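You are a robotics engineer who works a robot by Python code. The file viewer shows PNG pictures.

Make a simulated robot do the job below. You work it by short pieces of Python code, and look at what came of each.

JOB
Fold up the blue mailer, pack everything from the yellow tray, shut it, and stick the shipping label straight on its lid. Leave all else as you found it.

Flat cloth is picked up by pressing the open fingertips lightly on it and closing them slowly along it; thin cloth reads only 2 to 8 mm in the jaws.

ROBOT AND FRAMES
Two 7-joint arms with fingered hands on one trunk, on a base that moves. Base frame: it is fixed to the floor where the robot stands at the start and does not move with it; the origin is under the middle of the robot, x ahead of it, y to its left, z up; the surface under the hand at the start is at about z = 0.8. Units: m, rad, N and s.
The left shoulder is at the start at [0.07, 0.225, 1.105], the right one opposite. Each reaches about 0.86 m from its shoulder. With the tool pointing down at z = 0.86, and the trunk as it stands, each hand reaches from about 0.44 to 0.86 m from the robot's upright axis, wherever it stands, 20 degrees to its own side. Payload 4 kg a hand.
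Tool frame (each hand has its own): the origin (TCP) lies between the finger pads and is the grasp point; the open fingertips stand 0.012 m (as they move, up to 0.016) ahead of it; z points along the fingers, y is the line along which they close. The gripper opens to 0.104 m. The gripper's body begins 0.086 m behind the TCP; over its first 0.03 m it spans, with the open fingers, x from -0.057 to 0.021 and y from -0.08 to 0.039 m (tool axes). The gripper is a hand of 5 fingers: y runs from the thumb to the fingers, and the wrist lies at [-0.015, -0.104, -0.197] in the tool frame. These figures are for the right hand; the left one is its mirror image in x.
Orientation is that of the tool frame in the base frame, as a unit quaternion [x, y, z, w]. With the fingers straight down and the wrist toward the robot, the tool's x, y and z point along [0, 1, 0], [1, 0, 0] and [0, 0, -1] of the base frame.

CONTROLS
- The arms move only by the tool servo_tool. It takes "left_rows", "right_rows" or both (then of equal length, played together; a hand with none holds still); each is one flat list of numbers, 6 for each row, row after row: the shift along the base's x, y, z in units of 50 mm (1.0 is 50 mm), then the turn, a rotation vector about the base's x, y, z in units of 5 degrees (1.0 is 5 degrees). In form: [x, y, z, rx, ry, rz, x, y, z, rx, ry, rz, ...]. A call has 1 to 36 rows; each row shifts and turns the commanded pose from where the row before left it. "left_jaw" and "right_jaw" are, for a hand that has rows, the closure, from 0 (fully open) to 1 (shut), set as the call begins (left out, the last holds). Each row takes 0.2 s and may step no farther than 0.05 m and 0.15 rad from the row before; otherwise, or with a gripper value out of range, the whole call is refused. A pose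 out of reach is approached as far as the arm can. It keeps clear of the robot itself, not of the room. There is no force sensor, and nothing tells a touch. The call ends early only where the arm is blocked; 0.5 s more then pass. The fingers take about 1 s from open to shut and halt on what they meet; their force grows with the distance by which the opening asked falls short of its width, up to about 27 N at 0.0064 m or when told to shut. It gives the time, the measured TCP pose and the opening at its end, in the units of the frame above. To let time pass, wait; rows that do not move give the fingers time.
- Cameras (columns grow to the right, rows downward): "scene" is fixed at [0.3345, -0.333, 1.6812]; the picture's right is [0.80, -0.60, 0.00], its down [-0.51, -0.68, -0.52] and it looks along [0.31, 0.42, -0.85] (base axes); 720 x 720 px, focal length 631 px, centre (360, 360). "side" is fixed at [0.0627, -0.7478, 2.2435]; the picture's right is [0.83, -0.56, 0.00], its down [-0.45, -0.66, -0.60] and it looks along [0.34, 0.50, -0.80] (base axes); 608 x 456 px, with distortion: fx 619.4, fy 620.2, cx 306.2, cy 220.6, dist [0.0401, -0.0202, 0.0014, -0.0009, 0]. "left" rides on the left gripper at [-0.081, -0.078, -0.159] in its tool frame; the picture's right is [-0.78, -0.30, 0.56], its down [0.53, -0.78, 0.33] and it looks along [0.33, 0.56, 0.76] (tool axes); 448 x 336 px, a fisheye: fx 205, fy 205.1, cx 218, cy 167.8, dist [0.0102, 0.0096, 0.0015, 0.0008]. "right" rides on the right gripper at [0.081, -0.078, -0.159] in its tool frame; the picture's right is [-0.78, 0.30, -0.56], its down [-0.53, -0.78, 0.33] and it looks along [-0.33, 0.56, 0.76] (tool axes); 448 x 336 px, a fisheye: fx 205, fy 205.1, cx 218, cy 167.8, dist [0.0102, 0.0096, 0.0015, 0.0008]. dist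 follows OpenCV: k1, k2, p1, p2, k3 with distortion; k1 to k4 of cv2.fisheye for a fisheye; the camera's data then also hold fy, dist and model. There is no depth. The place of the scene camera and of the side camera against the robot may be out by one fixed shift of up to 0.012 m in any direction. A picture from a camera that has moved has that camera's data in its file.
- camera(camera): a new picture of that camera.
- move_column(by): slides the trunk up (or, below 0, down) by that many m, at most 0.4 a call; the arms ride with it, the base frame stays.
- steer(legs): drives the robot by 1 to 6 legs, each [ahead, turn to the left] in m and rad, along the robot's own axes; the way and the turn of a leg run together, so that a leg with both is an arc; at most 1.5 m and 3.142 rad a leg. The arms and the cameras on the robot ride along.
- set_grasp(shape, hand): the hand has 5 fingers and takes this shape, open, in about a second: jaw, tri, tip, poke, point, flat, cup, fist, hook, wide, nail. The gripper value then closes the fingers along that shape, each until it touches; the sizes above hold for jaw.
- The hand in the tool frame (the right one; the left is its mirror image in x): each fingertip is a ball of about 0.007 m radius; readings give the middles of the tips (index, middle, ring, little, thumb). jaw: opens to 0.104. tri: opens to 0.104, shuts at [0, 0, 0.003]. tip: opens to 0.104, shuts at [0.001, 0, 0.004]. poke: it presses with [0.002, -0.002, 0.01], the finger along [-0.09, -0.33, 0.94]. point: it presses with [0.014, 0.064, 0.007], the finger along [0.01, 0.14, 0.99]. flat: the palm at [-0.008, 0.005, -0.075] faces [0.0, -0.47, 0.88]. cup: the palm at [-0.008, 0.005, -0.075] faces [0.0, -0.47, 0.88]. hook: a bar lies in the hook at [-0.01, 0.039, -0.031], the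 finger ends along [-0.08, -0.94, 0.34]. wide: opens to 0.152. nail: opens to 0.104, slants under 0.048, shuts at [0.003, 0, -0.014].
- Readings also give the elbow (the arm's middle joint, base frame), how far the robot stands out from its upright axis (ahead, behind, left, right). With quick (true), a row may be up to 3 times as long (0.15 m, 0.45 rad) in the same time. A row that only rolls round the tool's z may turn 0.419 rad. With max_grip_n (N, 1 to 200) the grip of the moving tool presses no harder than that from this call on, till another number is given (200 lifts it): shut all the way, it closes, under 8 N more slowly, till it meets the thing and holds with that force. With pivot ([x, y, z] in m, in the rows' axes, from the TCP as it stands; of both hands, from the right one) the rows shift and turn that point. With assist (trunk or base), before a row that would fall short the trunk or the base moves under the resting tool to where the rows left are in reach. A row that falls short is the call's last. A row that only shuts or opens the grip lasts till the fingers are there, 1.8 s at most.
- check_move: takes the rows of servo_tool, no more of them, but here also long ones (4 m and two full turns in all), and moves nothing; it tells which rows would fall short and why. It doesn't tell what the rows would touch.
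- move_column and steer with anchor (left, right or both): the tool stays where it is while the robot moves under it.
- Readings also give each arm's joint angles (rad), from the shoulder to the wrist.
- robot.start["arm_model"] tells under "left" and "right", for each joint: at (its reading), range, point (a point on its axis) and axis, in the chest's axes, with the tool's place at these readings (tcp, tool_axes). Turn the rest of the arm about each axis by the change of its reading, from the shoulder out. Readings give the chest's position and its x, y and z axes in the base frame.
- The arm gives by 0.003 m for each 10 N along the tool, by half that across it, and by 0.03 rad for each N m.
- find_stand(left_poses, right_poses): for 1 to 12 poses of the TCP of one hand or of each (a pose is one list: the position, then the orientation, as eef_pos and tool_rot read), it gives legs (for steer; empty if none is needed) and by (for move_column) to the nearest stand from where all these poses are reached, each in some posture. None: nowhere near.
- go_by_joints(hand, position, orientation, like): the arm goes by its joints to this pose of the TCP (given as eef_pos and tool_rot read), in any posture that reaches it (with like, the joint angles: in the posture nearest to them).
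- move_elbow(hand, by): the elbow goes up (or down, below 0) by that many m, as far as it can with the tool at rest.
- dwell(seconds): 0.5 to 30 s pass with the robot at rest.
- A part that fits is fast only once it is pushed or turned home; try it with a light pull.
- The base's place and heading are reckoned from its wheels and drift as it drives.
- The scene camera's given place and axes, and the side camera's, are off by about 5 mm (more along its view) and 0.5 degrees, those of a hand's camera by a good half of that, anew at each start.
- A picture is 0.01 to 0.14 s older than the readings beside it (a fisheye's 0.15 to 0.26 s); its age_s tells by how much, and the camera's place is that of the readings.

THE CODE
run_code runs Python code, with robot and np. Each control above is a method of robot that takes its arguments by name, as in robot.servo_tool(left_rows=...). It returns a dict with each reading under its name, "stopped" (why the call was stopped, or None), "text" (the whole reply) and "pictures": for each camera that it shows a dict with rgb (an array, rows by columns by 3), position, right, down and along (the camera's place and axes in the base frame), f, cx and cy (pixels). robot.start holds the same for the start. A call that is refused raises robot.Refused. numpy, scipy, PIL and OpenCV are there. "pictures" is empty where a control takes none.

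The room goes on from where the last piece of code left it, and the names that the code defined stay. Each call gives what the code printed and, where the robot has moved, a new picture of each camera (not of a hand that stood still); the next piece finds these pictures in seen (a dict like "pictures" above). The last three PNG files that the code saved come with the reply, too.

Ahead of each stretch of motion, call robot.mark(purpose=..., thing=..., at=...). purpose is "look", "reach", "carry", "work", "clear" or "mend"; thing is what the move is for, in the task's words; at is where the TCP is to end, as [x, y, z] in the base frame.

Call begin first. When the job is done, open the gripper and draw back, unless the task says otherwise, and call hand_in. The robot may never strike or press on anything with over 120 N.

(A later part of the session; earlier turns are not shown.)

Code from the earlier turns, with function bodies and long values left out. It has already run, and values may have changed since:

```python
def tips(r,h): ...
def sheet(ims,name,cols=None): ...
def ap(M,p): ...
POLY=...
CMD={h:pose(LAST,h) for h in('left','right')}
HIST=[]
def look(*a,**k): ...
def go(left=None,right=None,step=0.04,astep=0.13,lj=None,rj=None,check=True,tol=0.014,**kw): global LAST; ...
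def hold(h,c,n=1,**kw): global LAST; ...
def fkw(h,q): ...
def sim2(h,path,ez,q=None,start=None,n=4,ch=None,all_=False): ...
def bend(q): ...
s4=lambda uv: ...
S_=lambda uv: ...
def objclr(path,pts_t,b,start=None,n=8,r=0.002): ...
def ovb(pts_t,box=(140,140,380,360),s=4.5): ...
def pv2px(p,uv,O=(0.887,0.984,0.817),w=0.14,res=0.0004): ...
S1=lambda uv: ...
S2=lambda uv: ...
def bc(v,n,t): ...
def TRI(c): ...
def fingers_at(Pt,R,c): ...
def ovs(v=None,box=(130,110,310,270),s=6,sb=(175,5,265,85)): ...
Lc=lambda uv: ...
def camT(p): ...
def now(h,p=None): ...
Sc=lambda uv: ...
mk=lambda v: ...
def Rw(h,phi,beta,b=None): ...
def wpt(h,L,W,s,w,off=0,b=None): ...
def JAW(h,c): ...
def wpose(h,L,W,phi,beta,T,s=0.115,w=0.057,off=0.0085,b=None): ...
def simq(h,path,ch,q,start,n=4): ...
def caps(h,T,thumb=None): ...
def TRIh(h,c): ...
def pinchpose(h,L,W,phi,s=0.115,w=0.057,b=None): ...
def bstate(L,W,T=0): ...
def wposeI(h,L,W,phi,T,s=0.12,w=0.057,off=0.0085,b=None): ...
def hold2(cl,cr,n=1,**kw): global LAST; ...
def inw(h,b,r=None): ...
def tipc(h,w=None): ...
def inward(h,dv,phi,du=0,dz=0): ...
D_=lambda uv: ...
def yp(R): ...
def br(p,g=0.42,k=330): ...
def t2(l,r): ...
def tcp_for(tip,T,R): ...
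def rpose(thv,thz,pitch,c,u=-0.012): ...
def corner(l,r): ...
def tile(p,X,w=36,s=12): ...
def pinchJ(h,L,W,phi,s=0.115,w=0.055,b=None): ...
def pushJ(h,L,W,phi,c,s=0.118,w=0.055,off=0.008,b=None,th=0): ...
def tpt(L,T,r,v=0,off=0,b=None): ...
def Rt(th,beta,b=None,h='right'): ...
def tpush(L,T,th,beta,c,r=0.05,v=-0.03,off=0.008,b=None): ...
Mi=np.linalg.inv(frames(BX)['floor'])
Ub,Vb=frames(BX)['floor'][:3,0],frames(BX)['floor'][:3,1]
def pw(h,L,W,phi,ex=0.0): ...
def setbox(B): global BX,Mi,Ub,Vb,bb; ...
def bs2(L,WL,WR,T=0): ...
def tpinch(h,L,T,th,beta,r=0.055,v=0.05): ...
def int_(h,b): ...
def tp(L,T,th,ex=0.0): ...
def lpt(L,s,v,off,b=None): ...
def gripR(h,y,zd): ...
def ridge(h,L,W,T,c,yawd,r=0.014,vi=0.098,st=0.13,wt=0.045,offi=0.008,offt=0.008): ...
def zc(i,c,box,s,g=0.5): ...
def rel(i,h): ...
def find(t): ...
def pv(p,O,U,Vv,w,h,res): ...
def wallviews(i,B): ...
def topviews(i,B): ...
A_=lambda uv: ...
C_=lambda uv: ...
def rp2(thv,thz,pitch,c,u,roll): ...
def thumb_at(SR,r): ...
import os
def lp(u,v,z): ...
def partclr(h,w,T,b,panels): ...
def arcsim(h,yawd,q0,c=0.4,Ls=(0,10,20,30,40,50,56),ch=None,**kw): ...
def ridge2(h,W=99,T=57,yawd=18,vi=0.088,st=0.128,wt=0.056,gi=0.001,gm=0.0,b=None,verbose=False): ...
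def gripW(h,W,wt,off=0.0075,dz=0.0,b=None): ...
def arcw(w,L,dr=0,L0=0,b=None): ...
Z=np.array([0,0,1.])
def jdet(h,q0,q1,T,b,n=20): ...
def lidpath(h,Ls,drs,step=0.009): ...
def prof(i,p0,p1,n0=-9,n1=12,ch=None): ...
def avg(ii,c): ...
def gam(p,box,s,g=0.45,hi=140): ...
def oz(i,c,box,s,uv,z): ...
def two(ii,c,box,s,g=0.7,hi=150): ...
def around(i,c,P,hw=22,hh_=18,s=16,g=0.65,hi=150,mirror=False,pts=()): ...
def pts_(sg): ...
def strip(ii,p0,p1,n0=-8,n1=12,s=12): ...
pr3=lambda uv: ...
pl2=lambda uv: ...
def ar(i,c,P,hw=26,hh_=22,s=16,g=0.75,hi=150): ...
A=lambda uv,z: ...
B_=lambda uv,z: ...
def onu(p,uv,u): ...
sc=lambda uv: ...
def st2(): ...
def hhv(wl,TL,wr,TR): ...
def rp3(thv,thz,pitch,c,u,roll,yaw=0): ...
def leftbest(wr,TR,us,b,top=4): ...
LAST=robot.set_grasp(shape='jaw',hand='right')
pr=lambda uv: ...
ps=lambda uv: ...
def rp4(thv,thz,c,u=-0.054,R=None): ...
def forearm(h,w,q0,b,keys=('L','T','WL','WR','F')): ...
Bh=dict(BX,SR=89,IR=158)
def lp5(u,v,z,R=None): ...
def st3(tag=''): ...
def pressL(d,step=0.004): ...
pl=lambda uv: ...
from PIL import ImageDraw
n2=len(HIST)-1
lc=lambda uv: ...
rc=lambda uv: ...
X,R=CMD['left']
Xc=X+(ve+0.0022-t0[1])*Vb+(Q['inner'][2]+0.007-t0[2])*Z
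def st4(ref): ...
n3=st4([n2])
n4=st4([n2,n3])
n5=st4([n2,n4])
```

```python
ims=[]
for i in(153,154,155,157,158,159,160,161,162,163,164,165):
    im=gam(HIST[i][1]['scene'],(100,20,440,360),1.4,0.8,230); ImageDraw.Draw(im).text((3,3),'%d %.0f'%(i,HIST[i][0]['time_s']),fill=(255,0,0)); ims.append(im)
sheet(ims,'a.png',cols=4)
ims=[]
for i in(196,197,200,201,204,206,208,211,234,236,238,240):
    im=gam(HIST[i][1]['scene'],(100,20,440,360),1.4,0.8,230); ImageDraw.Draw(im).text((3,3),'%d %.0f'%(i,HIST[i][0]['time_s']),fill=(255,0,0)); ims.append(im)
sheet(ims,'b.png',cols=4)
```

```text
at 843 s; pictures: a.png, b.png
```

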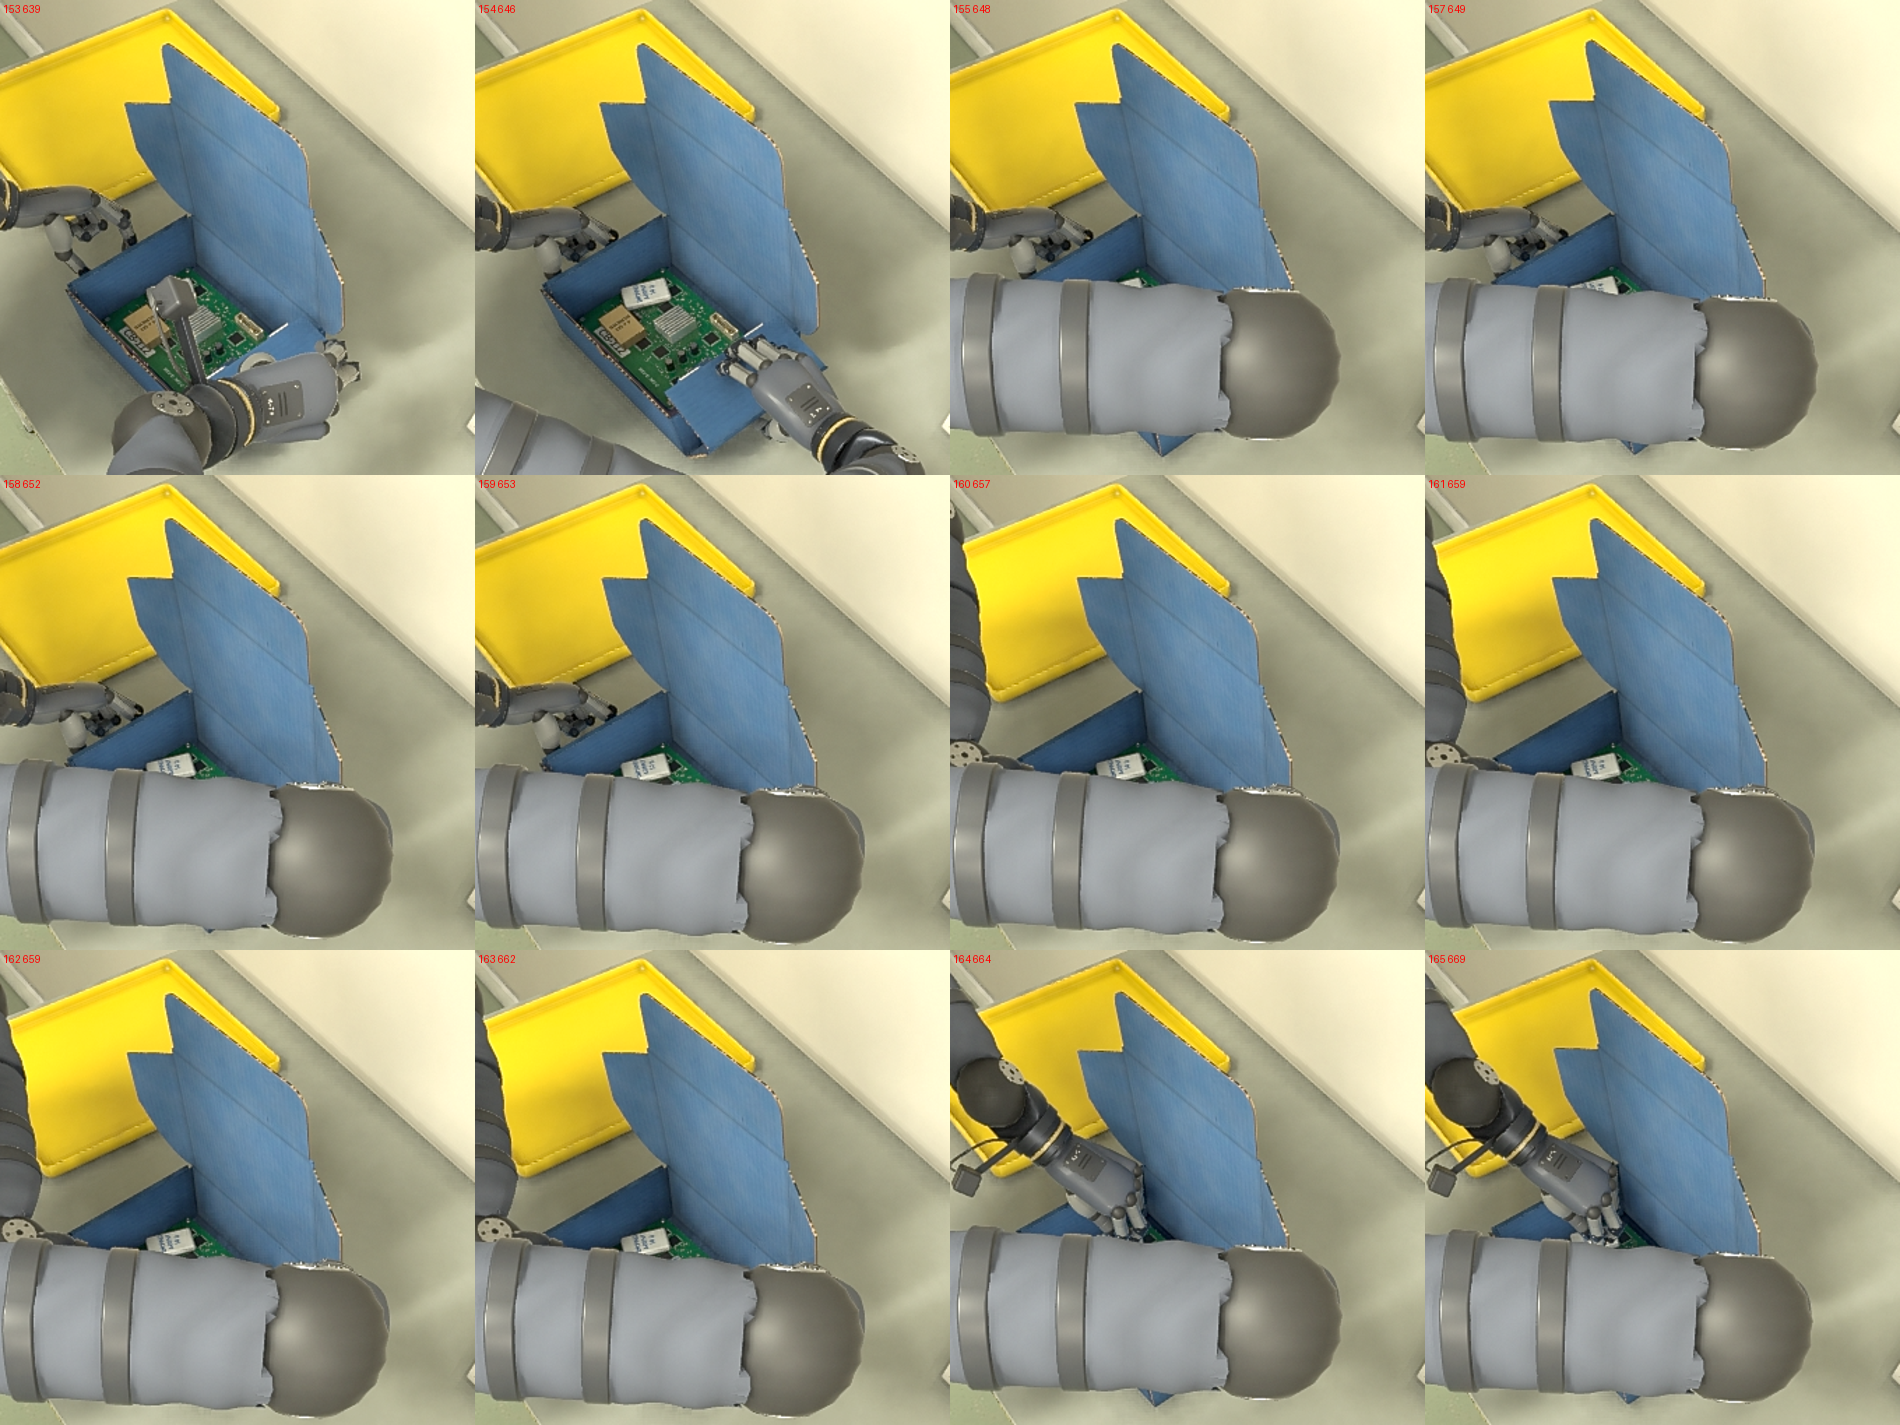

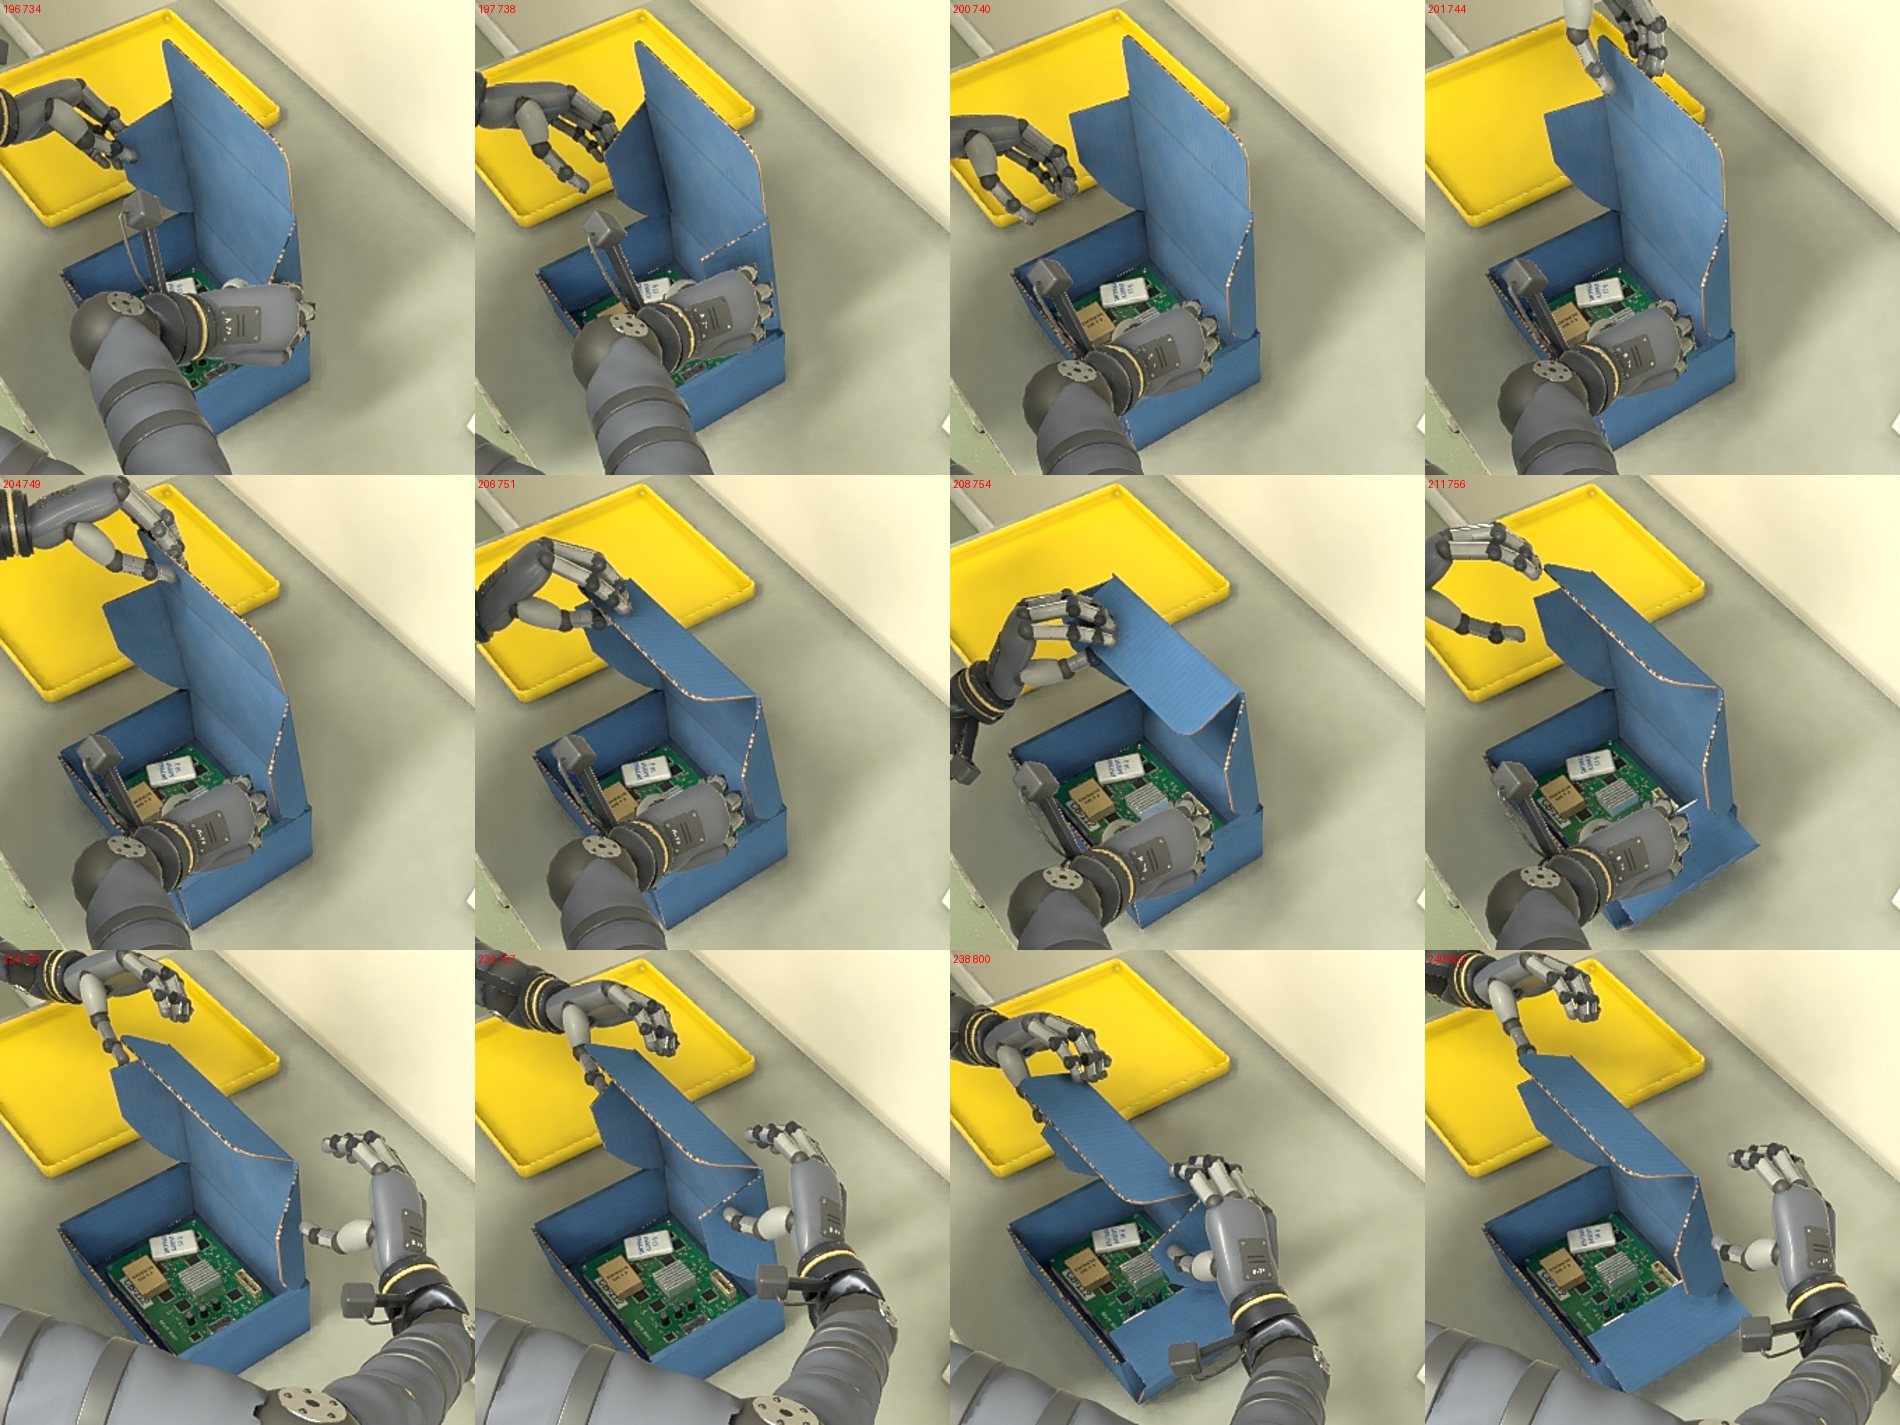

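```python
Xr,Rr=CMD['right']
wr=(Xr-0.0055*Vb,Rr,0.002)
robot.mark(purpose='mend',thing='right inner wall (press it out against the ears)',at=[float(x) for x in wr[0]])
go(right=[wr,wr],rj=1.0,max_grip_n=14,check=False)
hold('right',1.0,1)
look(Bh); look(Bh); n6=len(HIST)-1
print(np.round(ap(Mi,tips(LAST,'right')),4),LAST['right_fingertips'])
sheet([gam(avg([i-1,i],'right'),(200,145,250,185),12,0.6,130) for i in(n5,n6)],'a.png')
sheet([gam(avg([i-1,i],'left'),(325,165,375,215),12,0.6,140) for i in(n5,n6)],'b.png')
gam(avg([n6-1,n6],'left'),(195,190,375,320),9,0.55,70).save('c.png')
```

```text
right t 845.0 pos [0.5301 0.2821 0.8359] err mm [ 0.7 -1.1  0.8] deg [-0.   0.   0.2] gap 0.0159 q [1.403, 0.618, -2.389, 1.862, -0.028, -0.031, 0.864] el [0.4842, -0.0491, 1.247]
t 845.4 None [0.5301, 0.2822, 0.8359] 0.0155 [[0.0058, 0.0161, 0.0032], [-0.011, 0.0152, 0.0033], [-0.0281, 0.0148, -0.0005], [-0.0429, 0.0182, -0.0125], [0.0007, -0.0042, 0.0011]]
[[-0.06   -0.106   0.0325]
 [-0.0434 -0.1067  0.0349]
 [-0.0271 -0.1073  0.0413]
 [-0.0144 -0.105   0.0557]
 [-0.0547 -0.1264  0.0333]] [[0.0058, 0.0161, 0.0032], [-0.011, 0.0152, 0.0033], [-0.0281, 0.0148, -0.0005], [-0.0429, 0.0182, -0.0125], [0.0007, -0.0042, 0.0011]]
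at 845 s; pictures: scene, right, side, a.png, b.png, c.png
```

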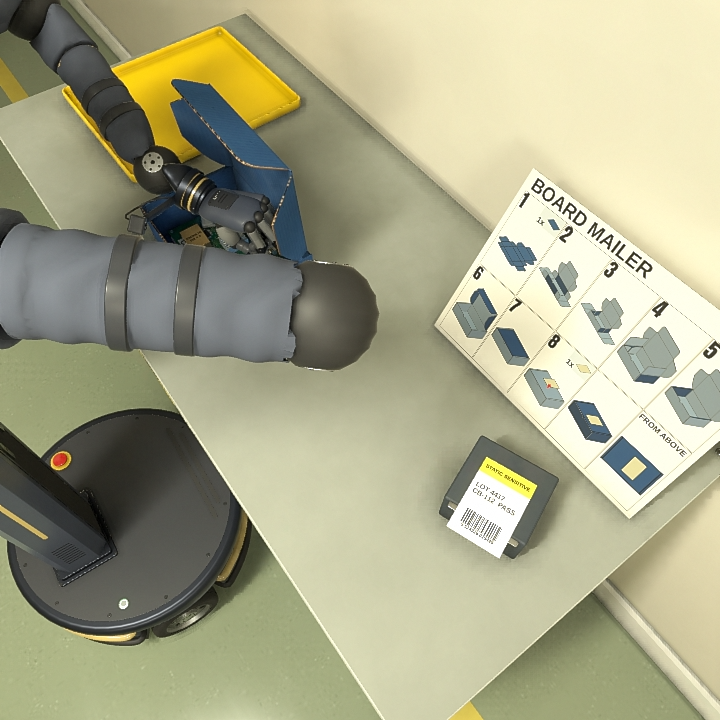

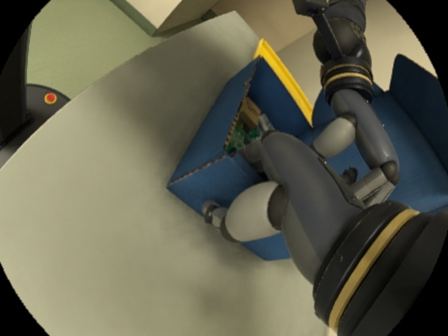

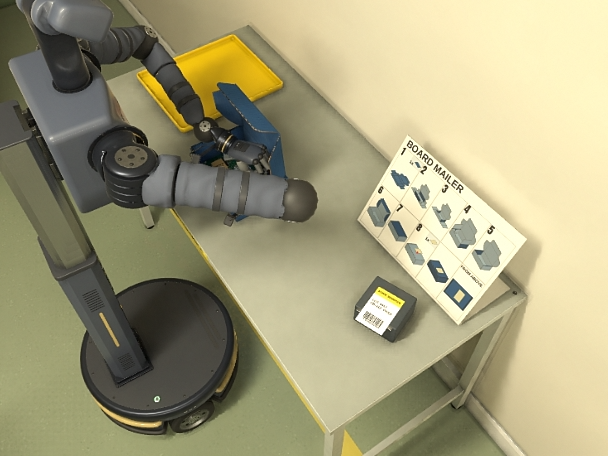

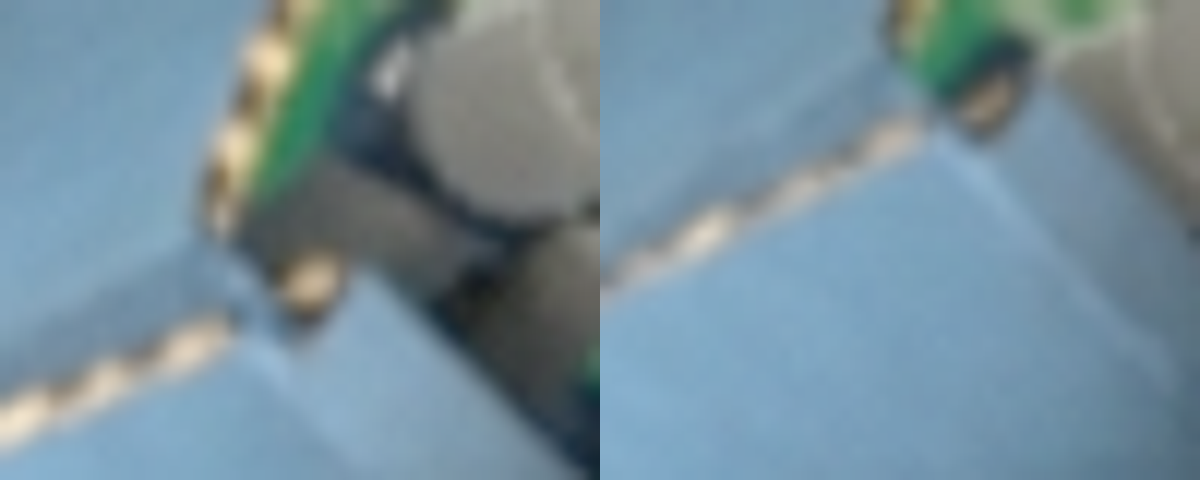

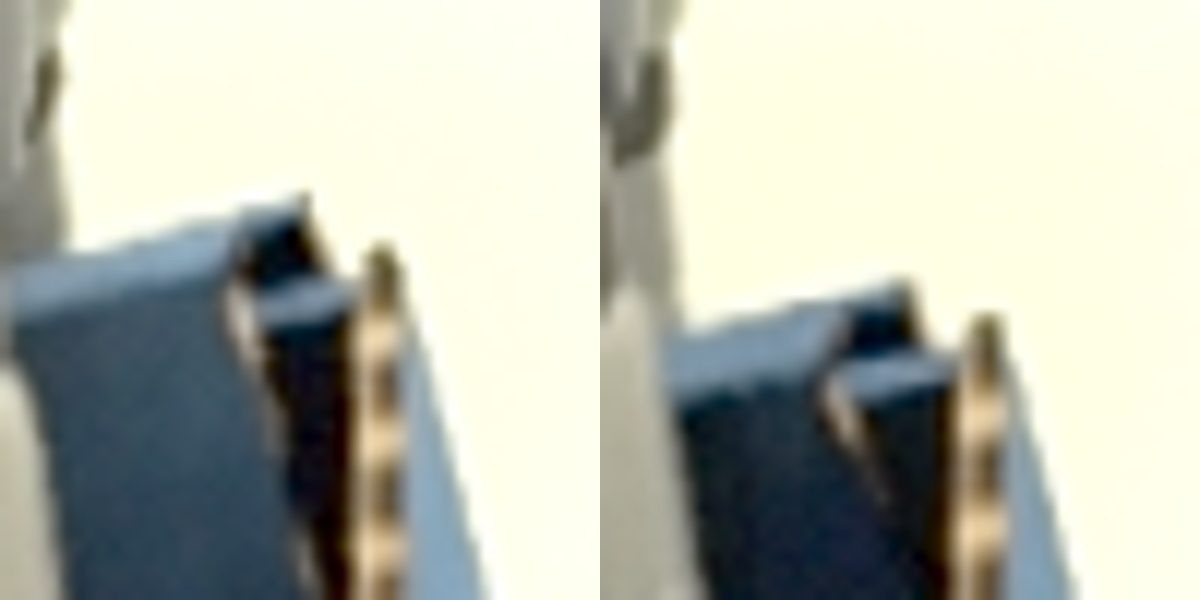

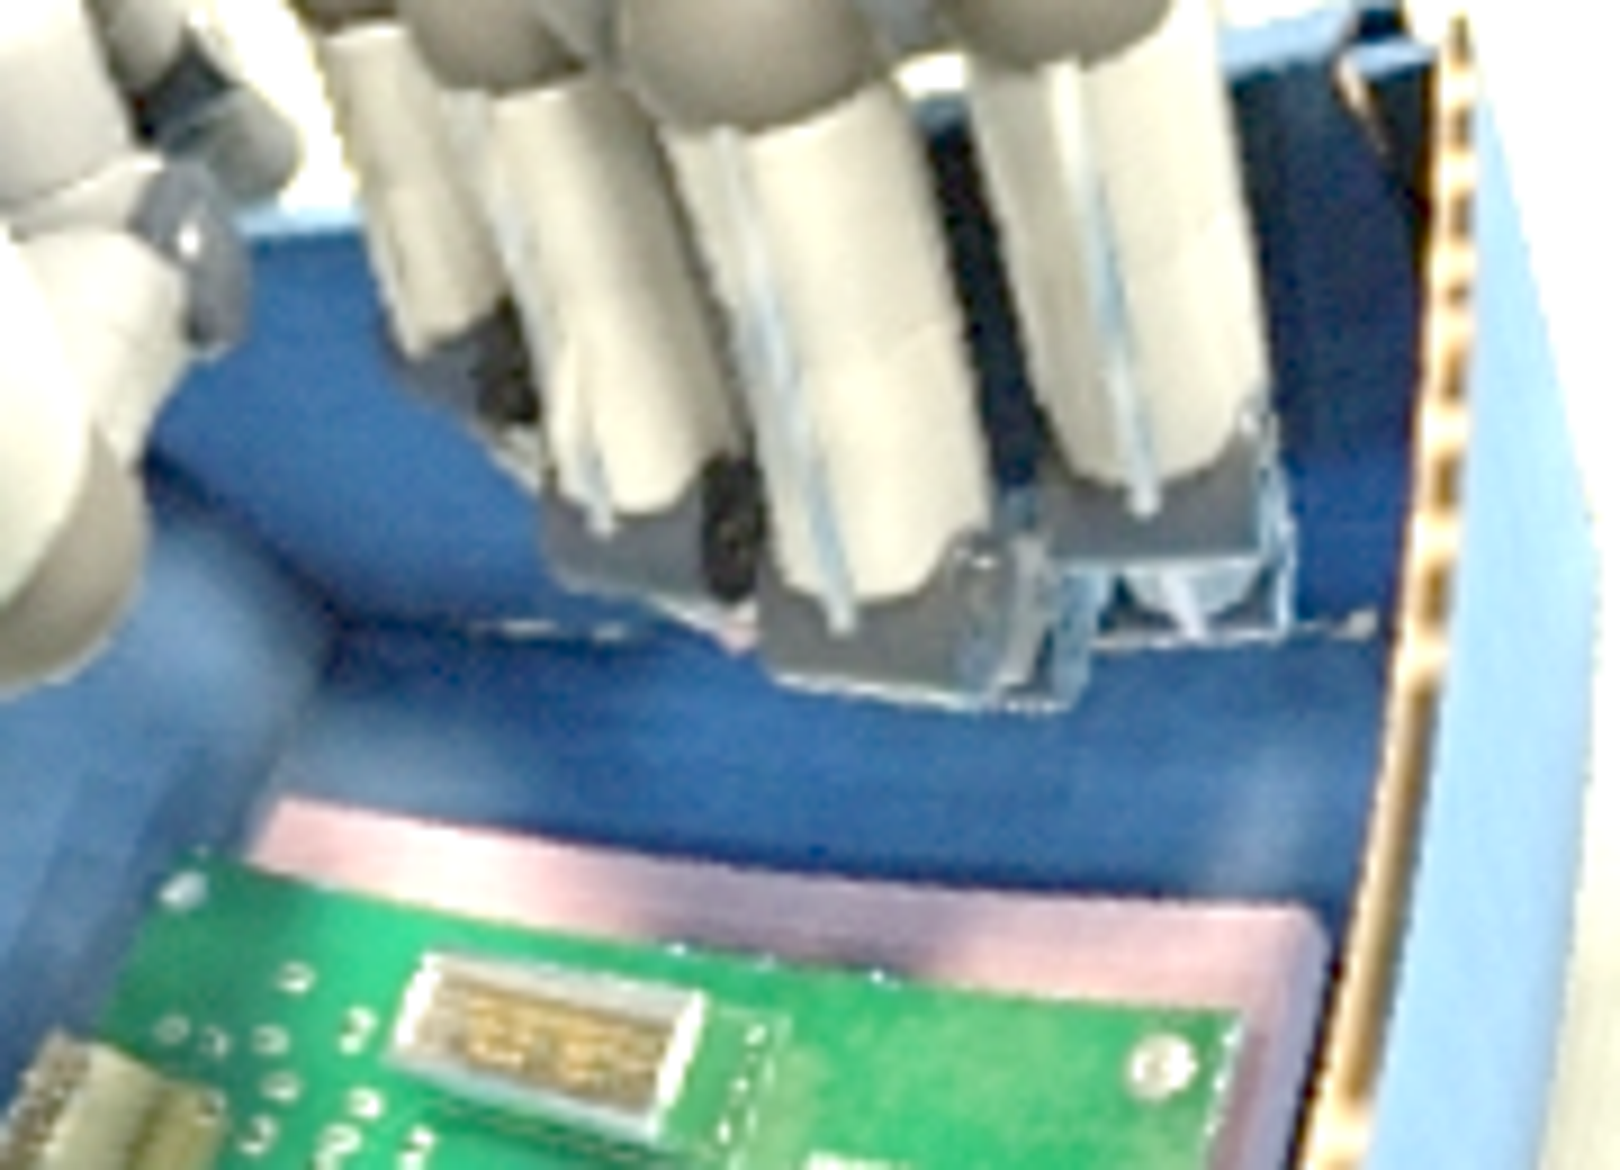

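```python
for _ in range(6): look(Bh)
n6=len(HIST)-1
A=avg(list(range(n6-7,n6+1)),'left')
def zoomfoot(A,hi=50):
    return [gam(A,(222,243,282,275),16,0.8,hi),gam(A,(305,243,365,275),16,0.8,hi)]
ims=zoomfoot(A)
A2=avg([265,266,267],'left'); ims+= [gam(A2,(218,253,278,285),16,0.8,50),gam(A2,(300,255,360,287),16,0.8,50)]
sheet(ims,'a.png',cols=2)
for f in('b.png','c.png'):
    if os.path.exists(f): os.remove(f)
```

```text
at 845 s; pictures: a.png
```

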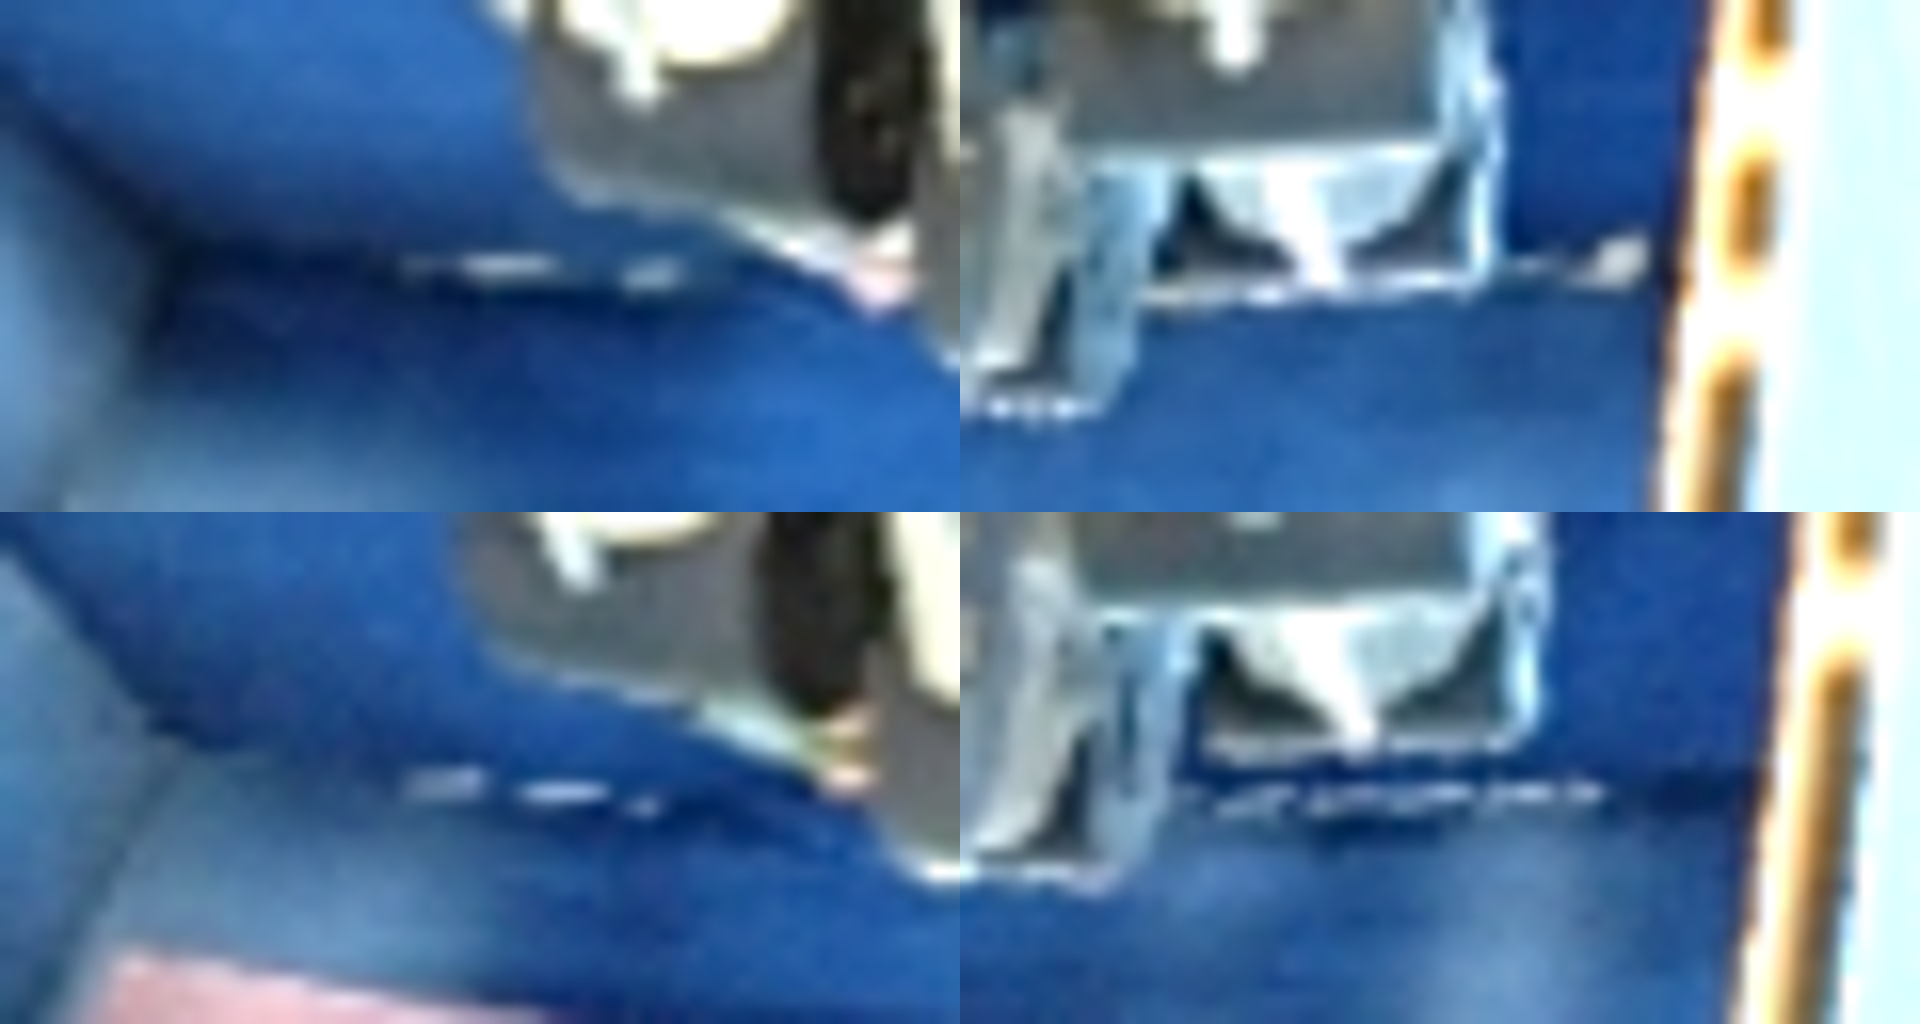

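```python
ims=[gam(avg([239,240],'scene'),(175,280,295,360),8,0.8,200),gam(avg([241,242,243,244],'left'),(330,60,430,130),9.5,0.7,160),
     gam(avg([237,238],'left'),(235,235,335,285),9.5,0.7,160),gam(avg([209,210,211],'right'),(215,150,295,280),5,0.7,160)]
sheet(ims,'a.png',cols=2)
ims=[]
for i in range(0,60,2):
    im=gam(HIST[i][1]['scene'],(60,20,520,480),0.7,0.8,230); ImageDraw.Draw(im).text((3,3),'%d %.0f'%(i,HIST[i][0]['time_s']),fill=(255,0,0)); ims.append(im)
sheet(ims,'b.png',cols=6)
```

```text
at 845 s; pictures: a.png, b.png
```

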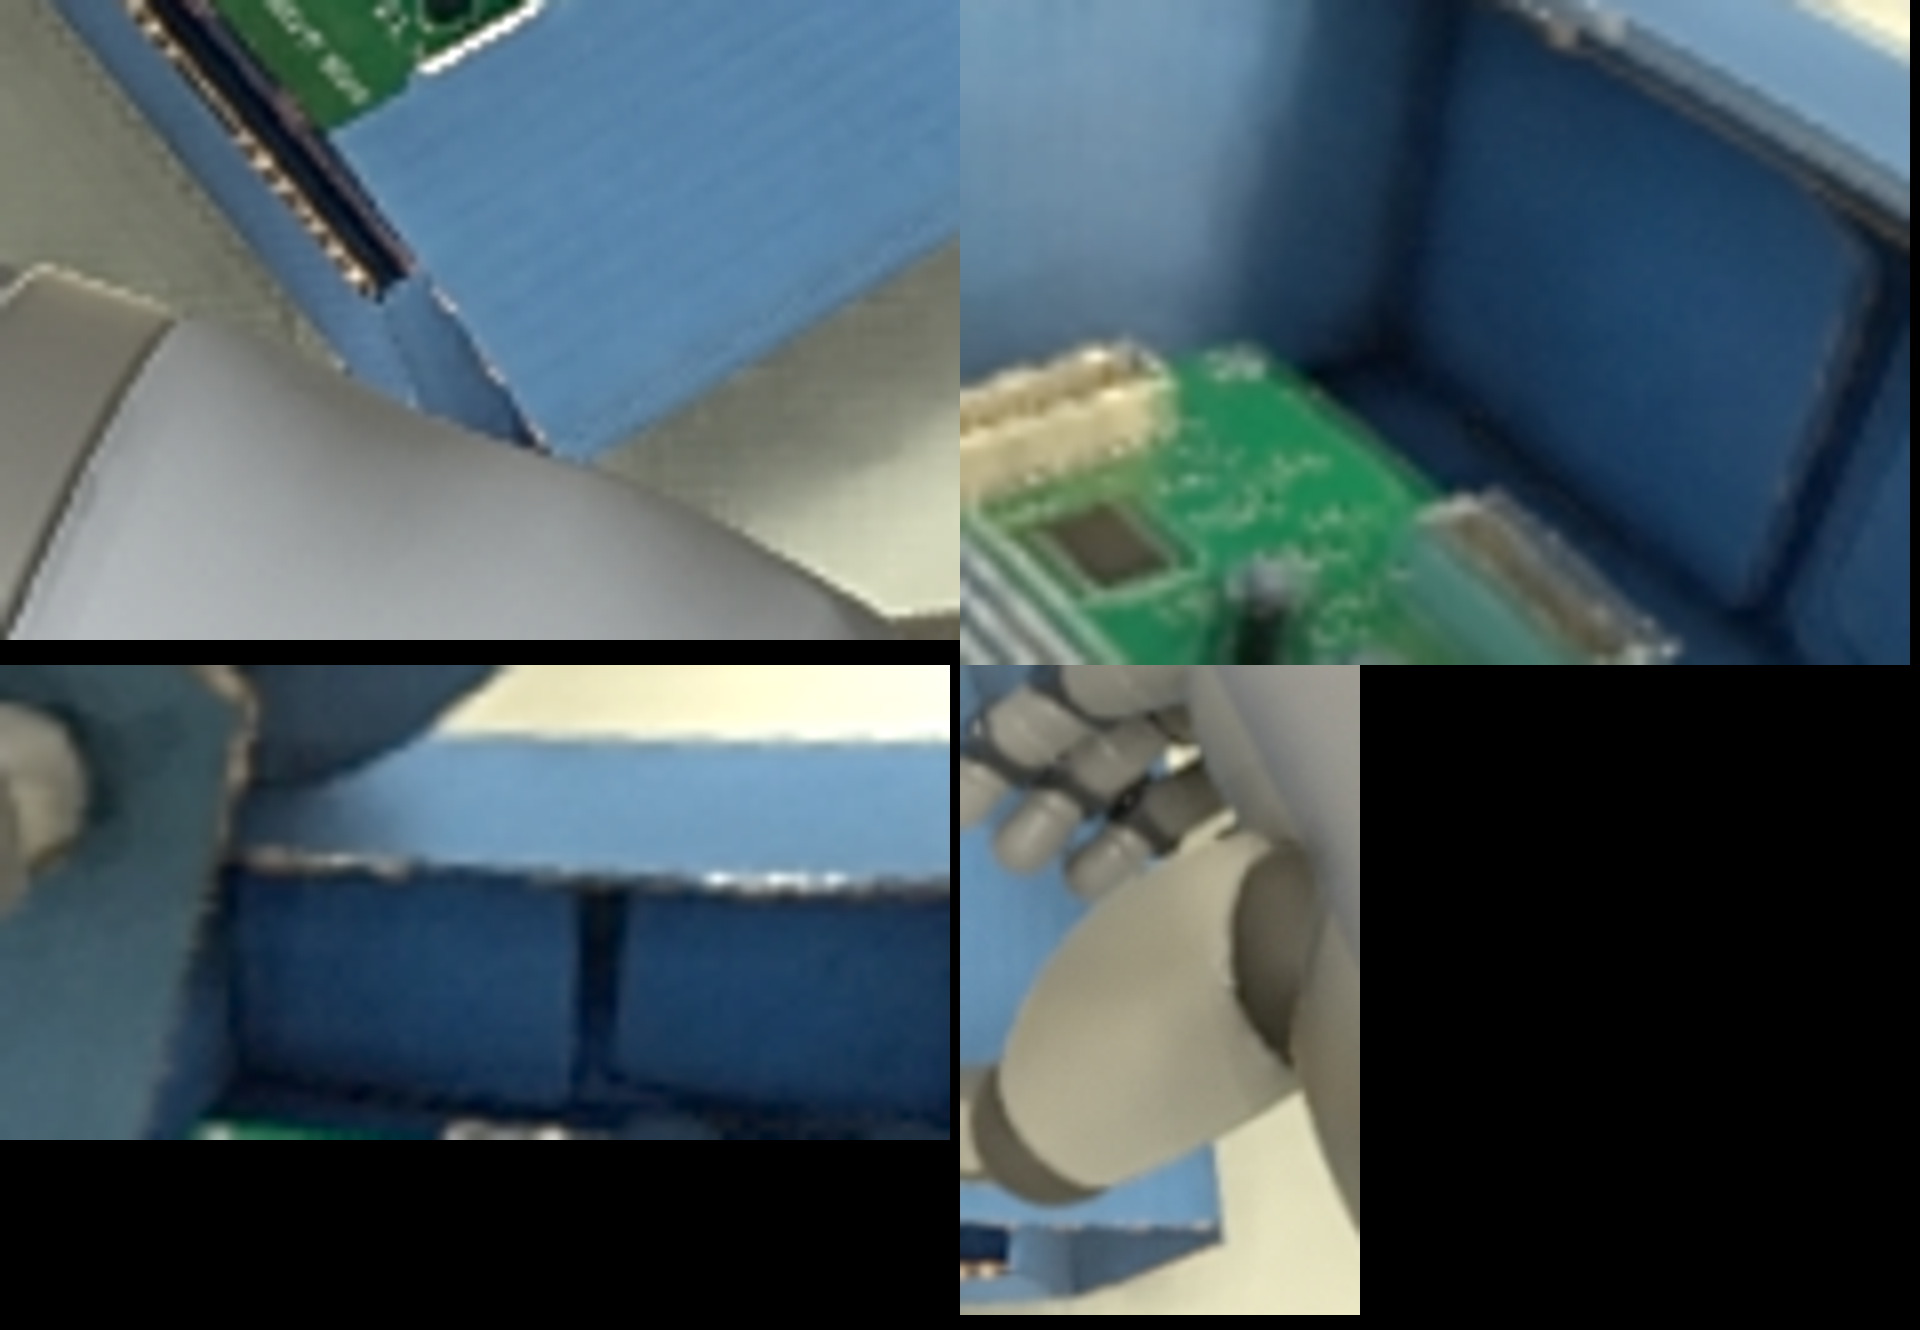

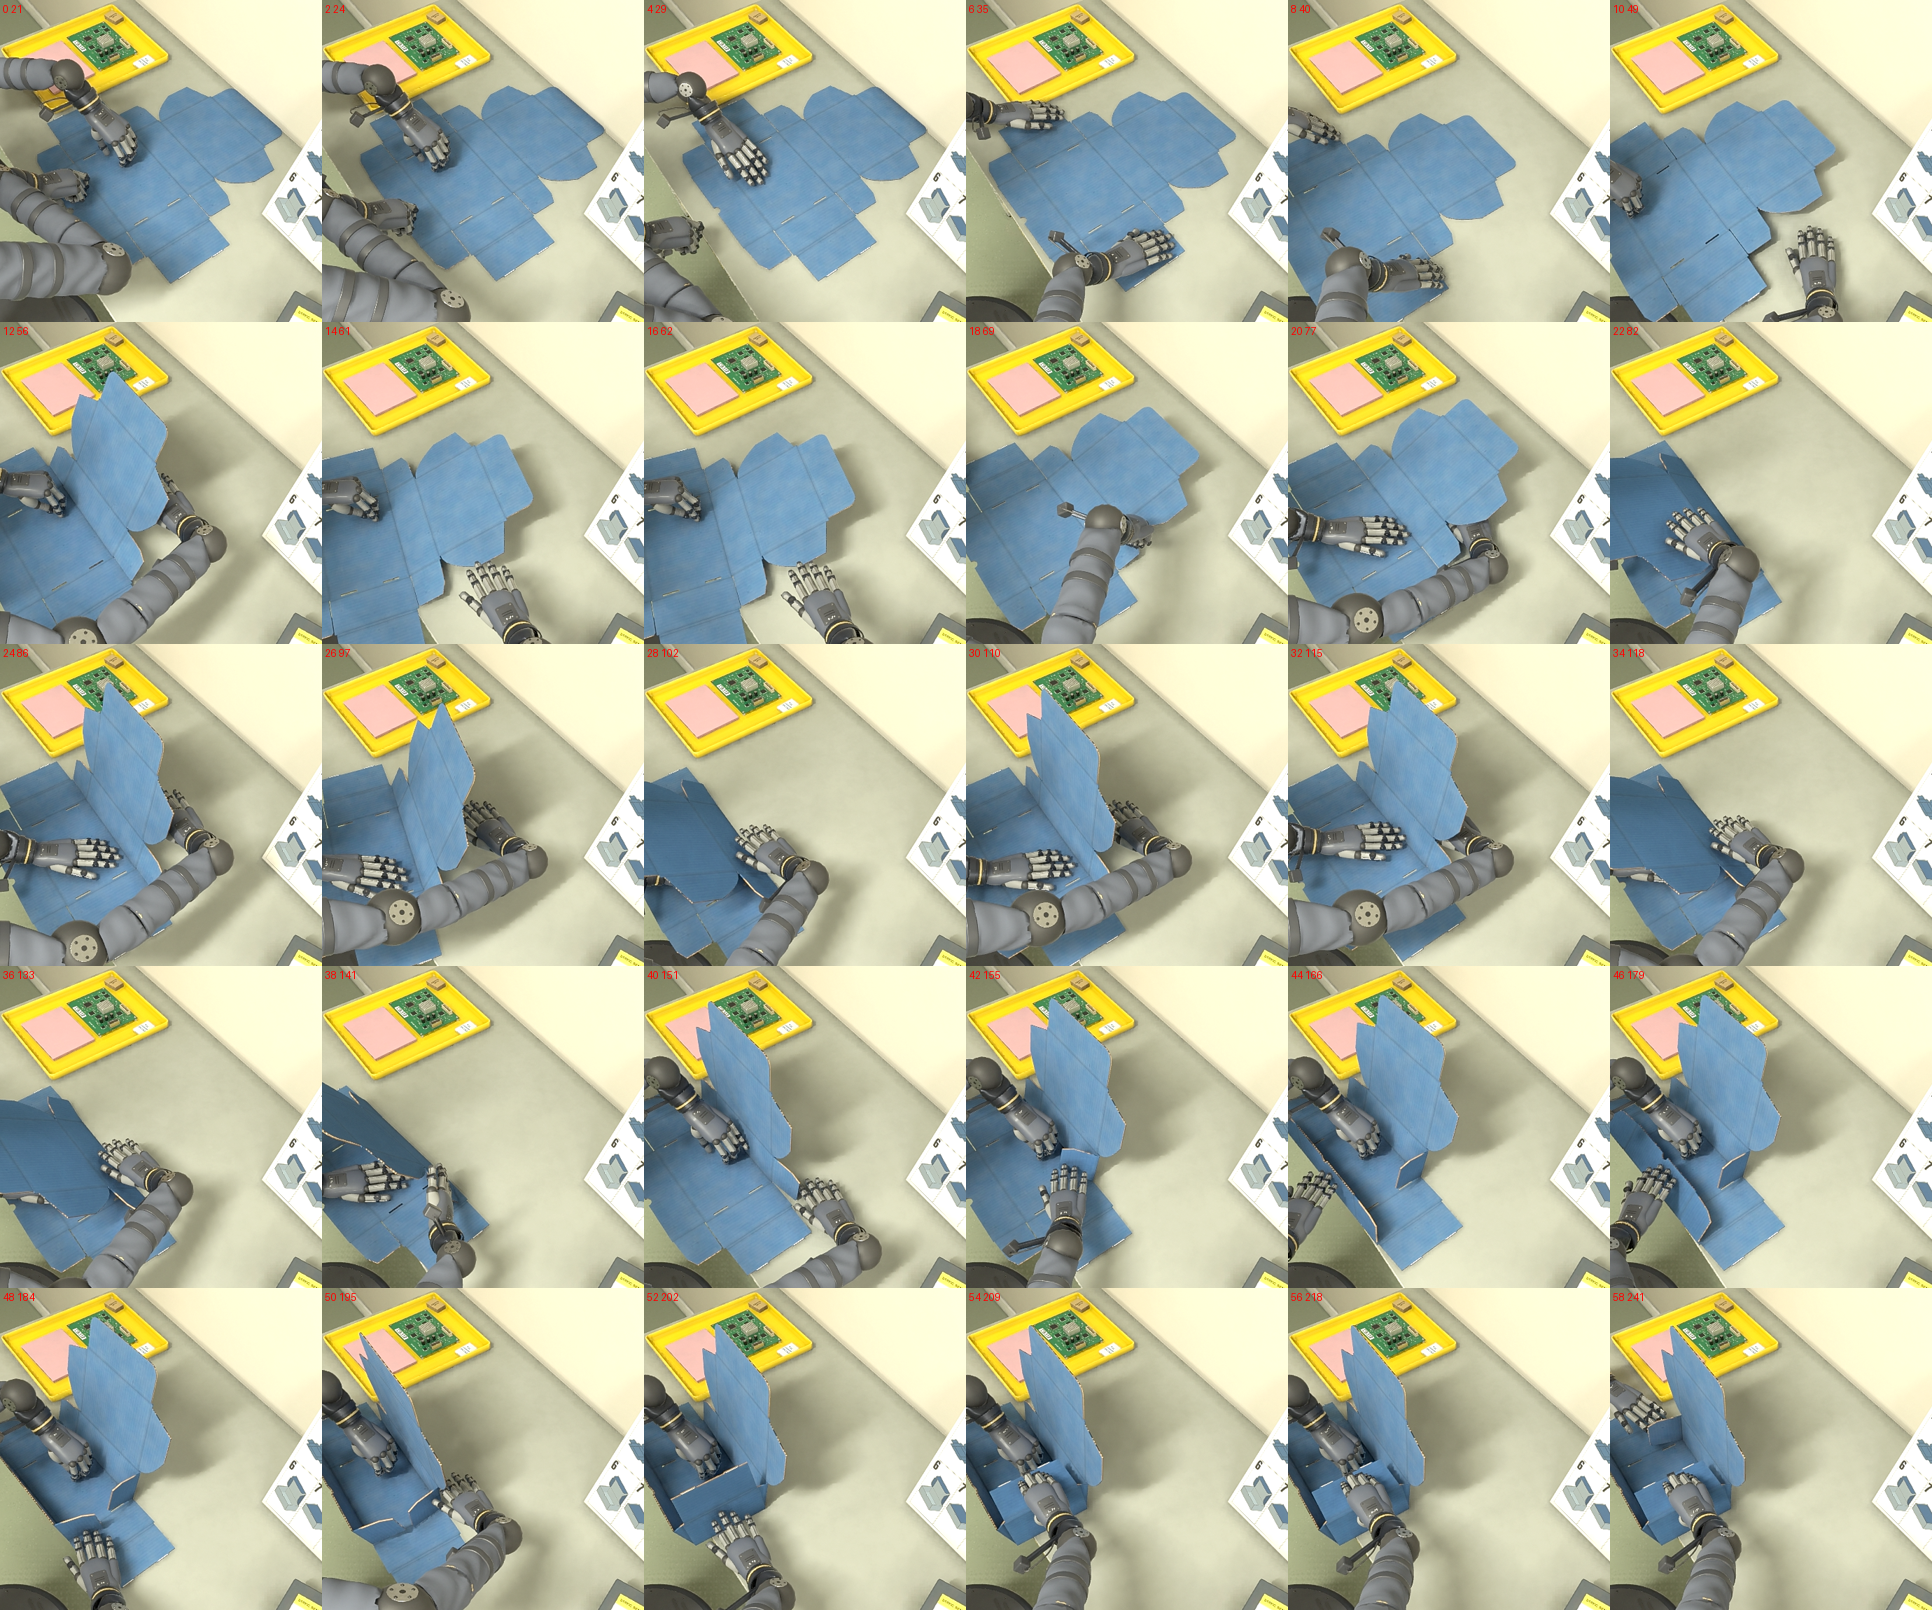

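```python
idx=[i for i in range(52,132) if HIST[i+1][0]['time_s']!=HIST[i][0]['time_s']]
print(len(idx))
for cam,name in(('left','a.png'),('right','b.png')):
    ims=[]
    for i in idx[:64]:
        if cam not in HIST[i][1]: continue
        im=gam(HIST[i][1][cam],(0,0,448,336),0.55,0.6,200); ImageDraw.Draw(im).text((3,3),'%d %.0f'%(i,HIST[i][0]['time_s']),fill=(255,0,0)); ims.append(im)
    sheet(ims,name,cols=8)
```

```text
77
at 845 s; pictures: a.png, b.png
```

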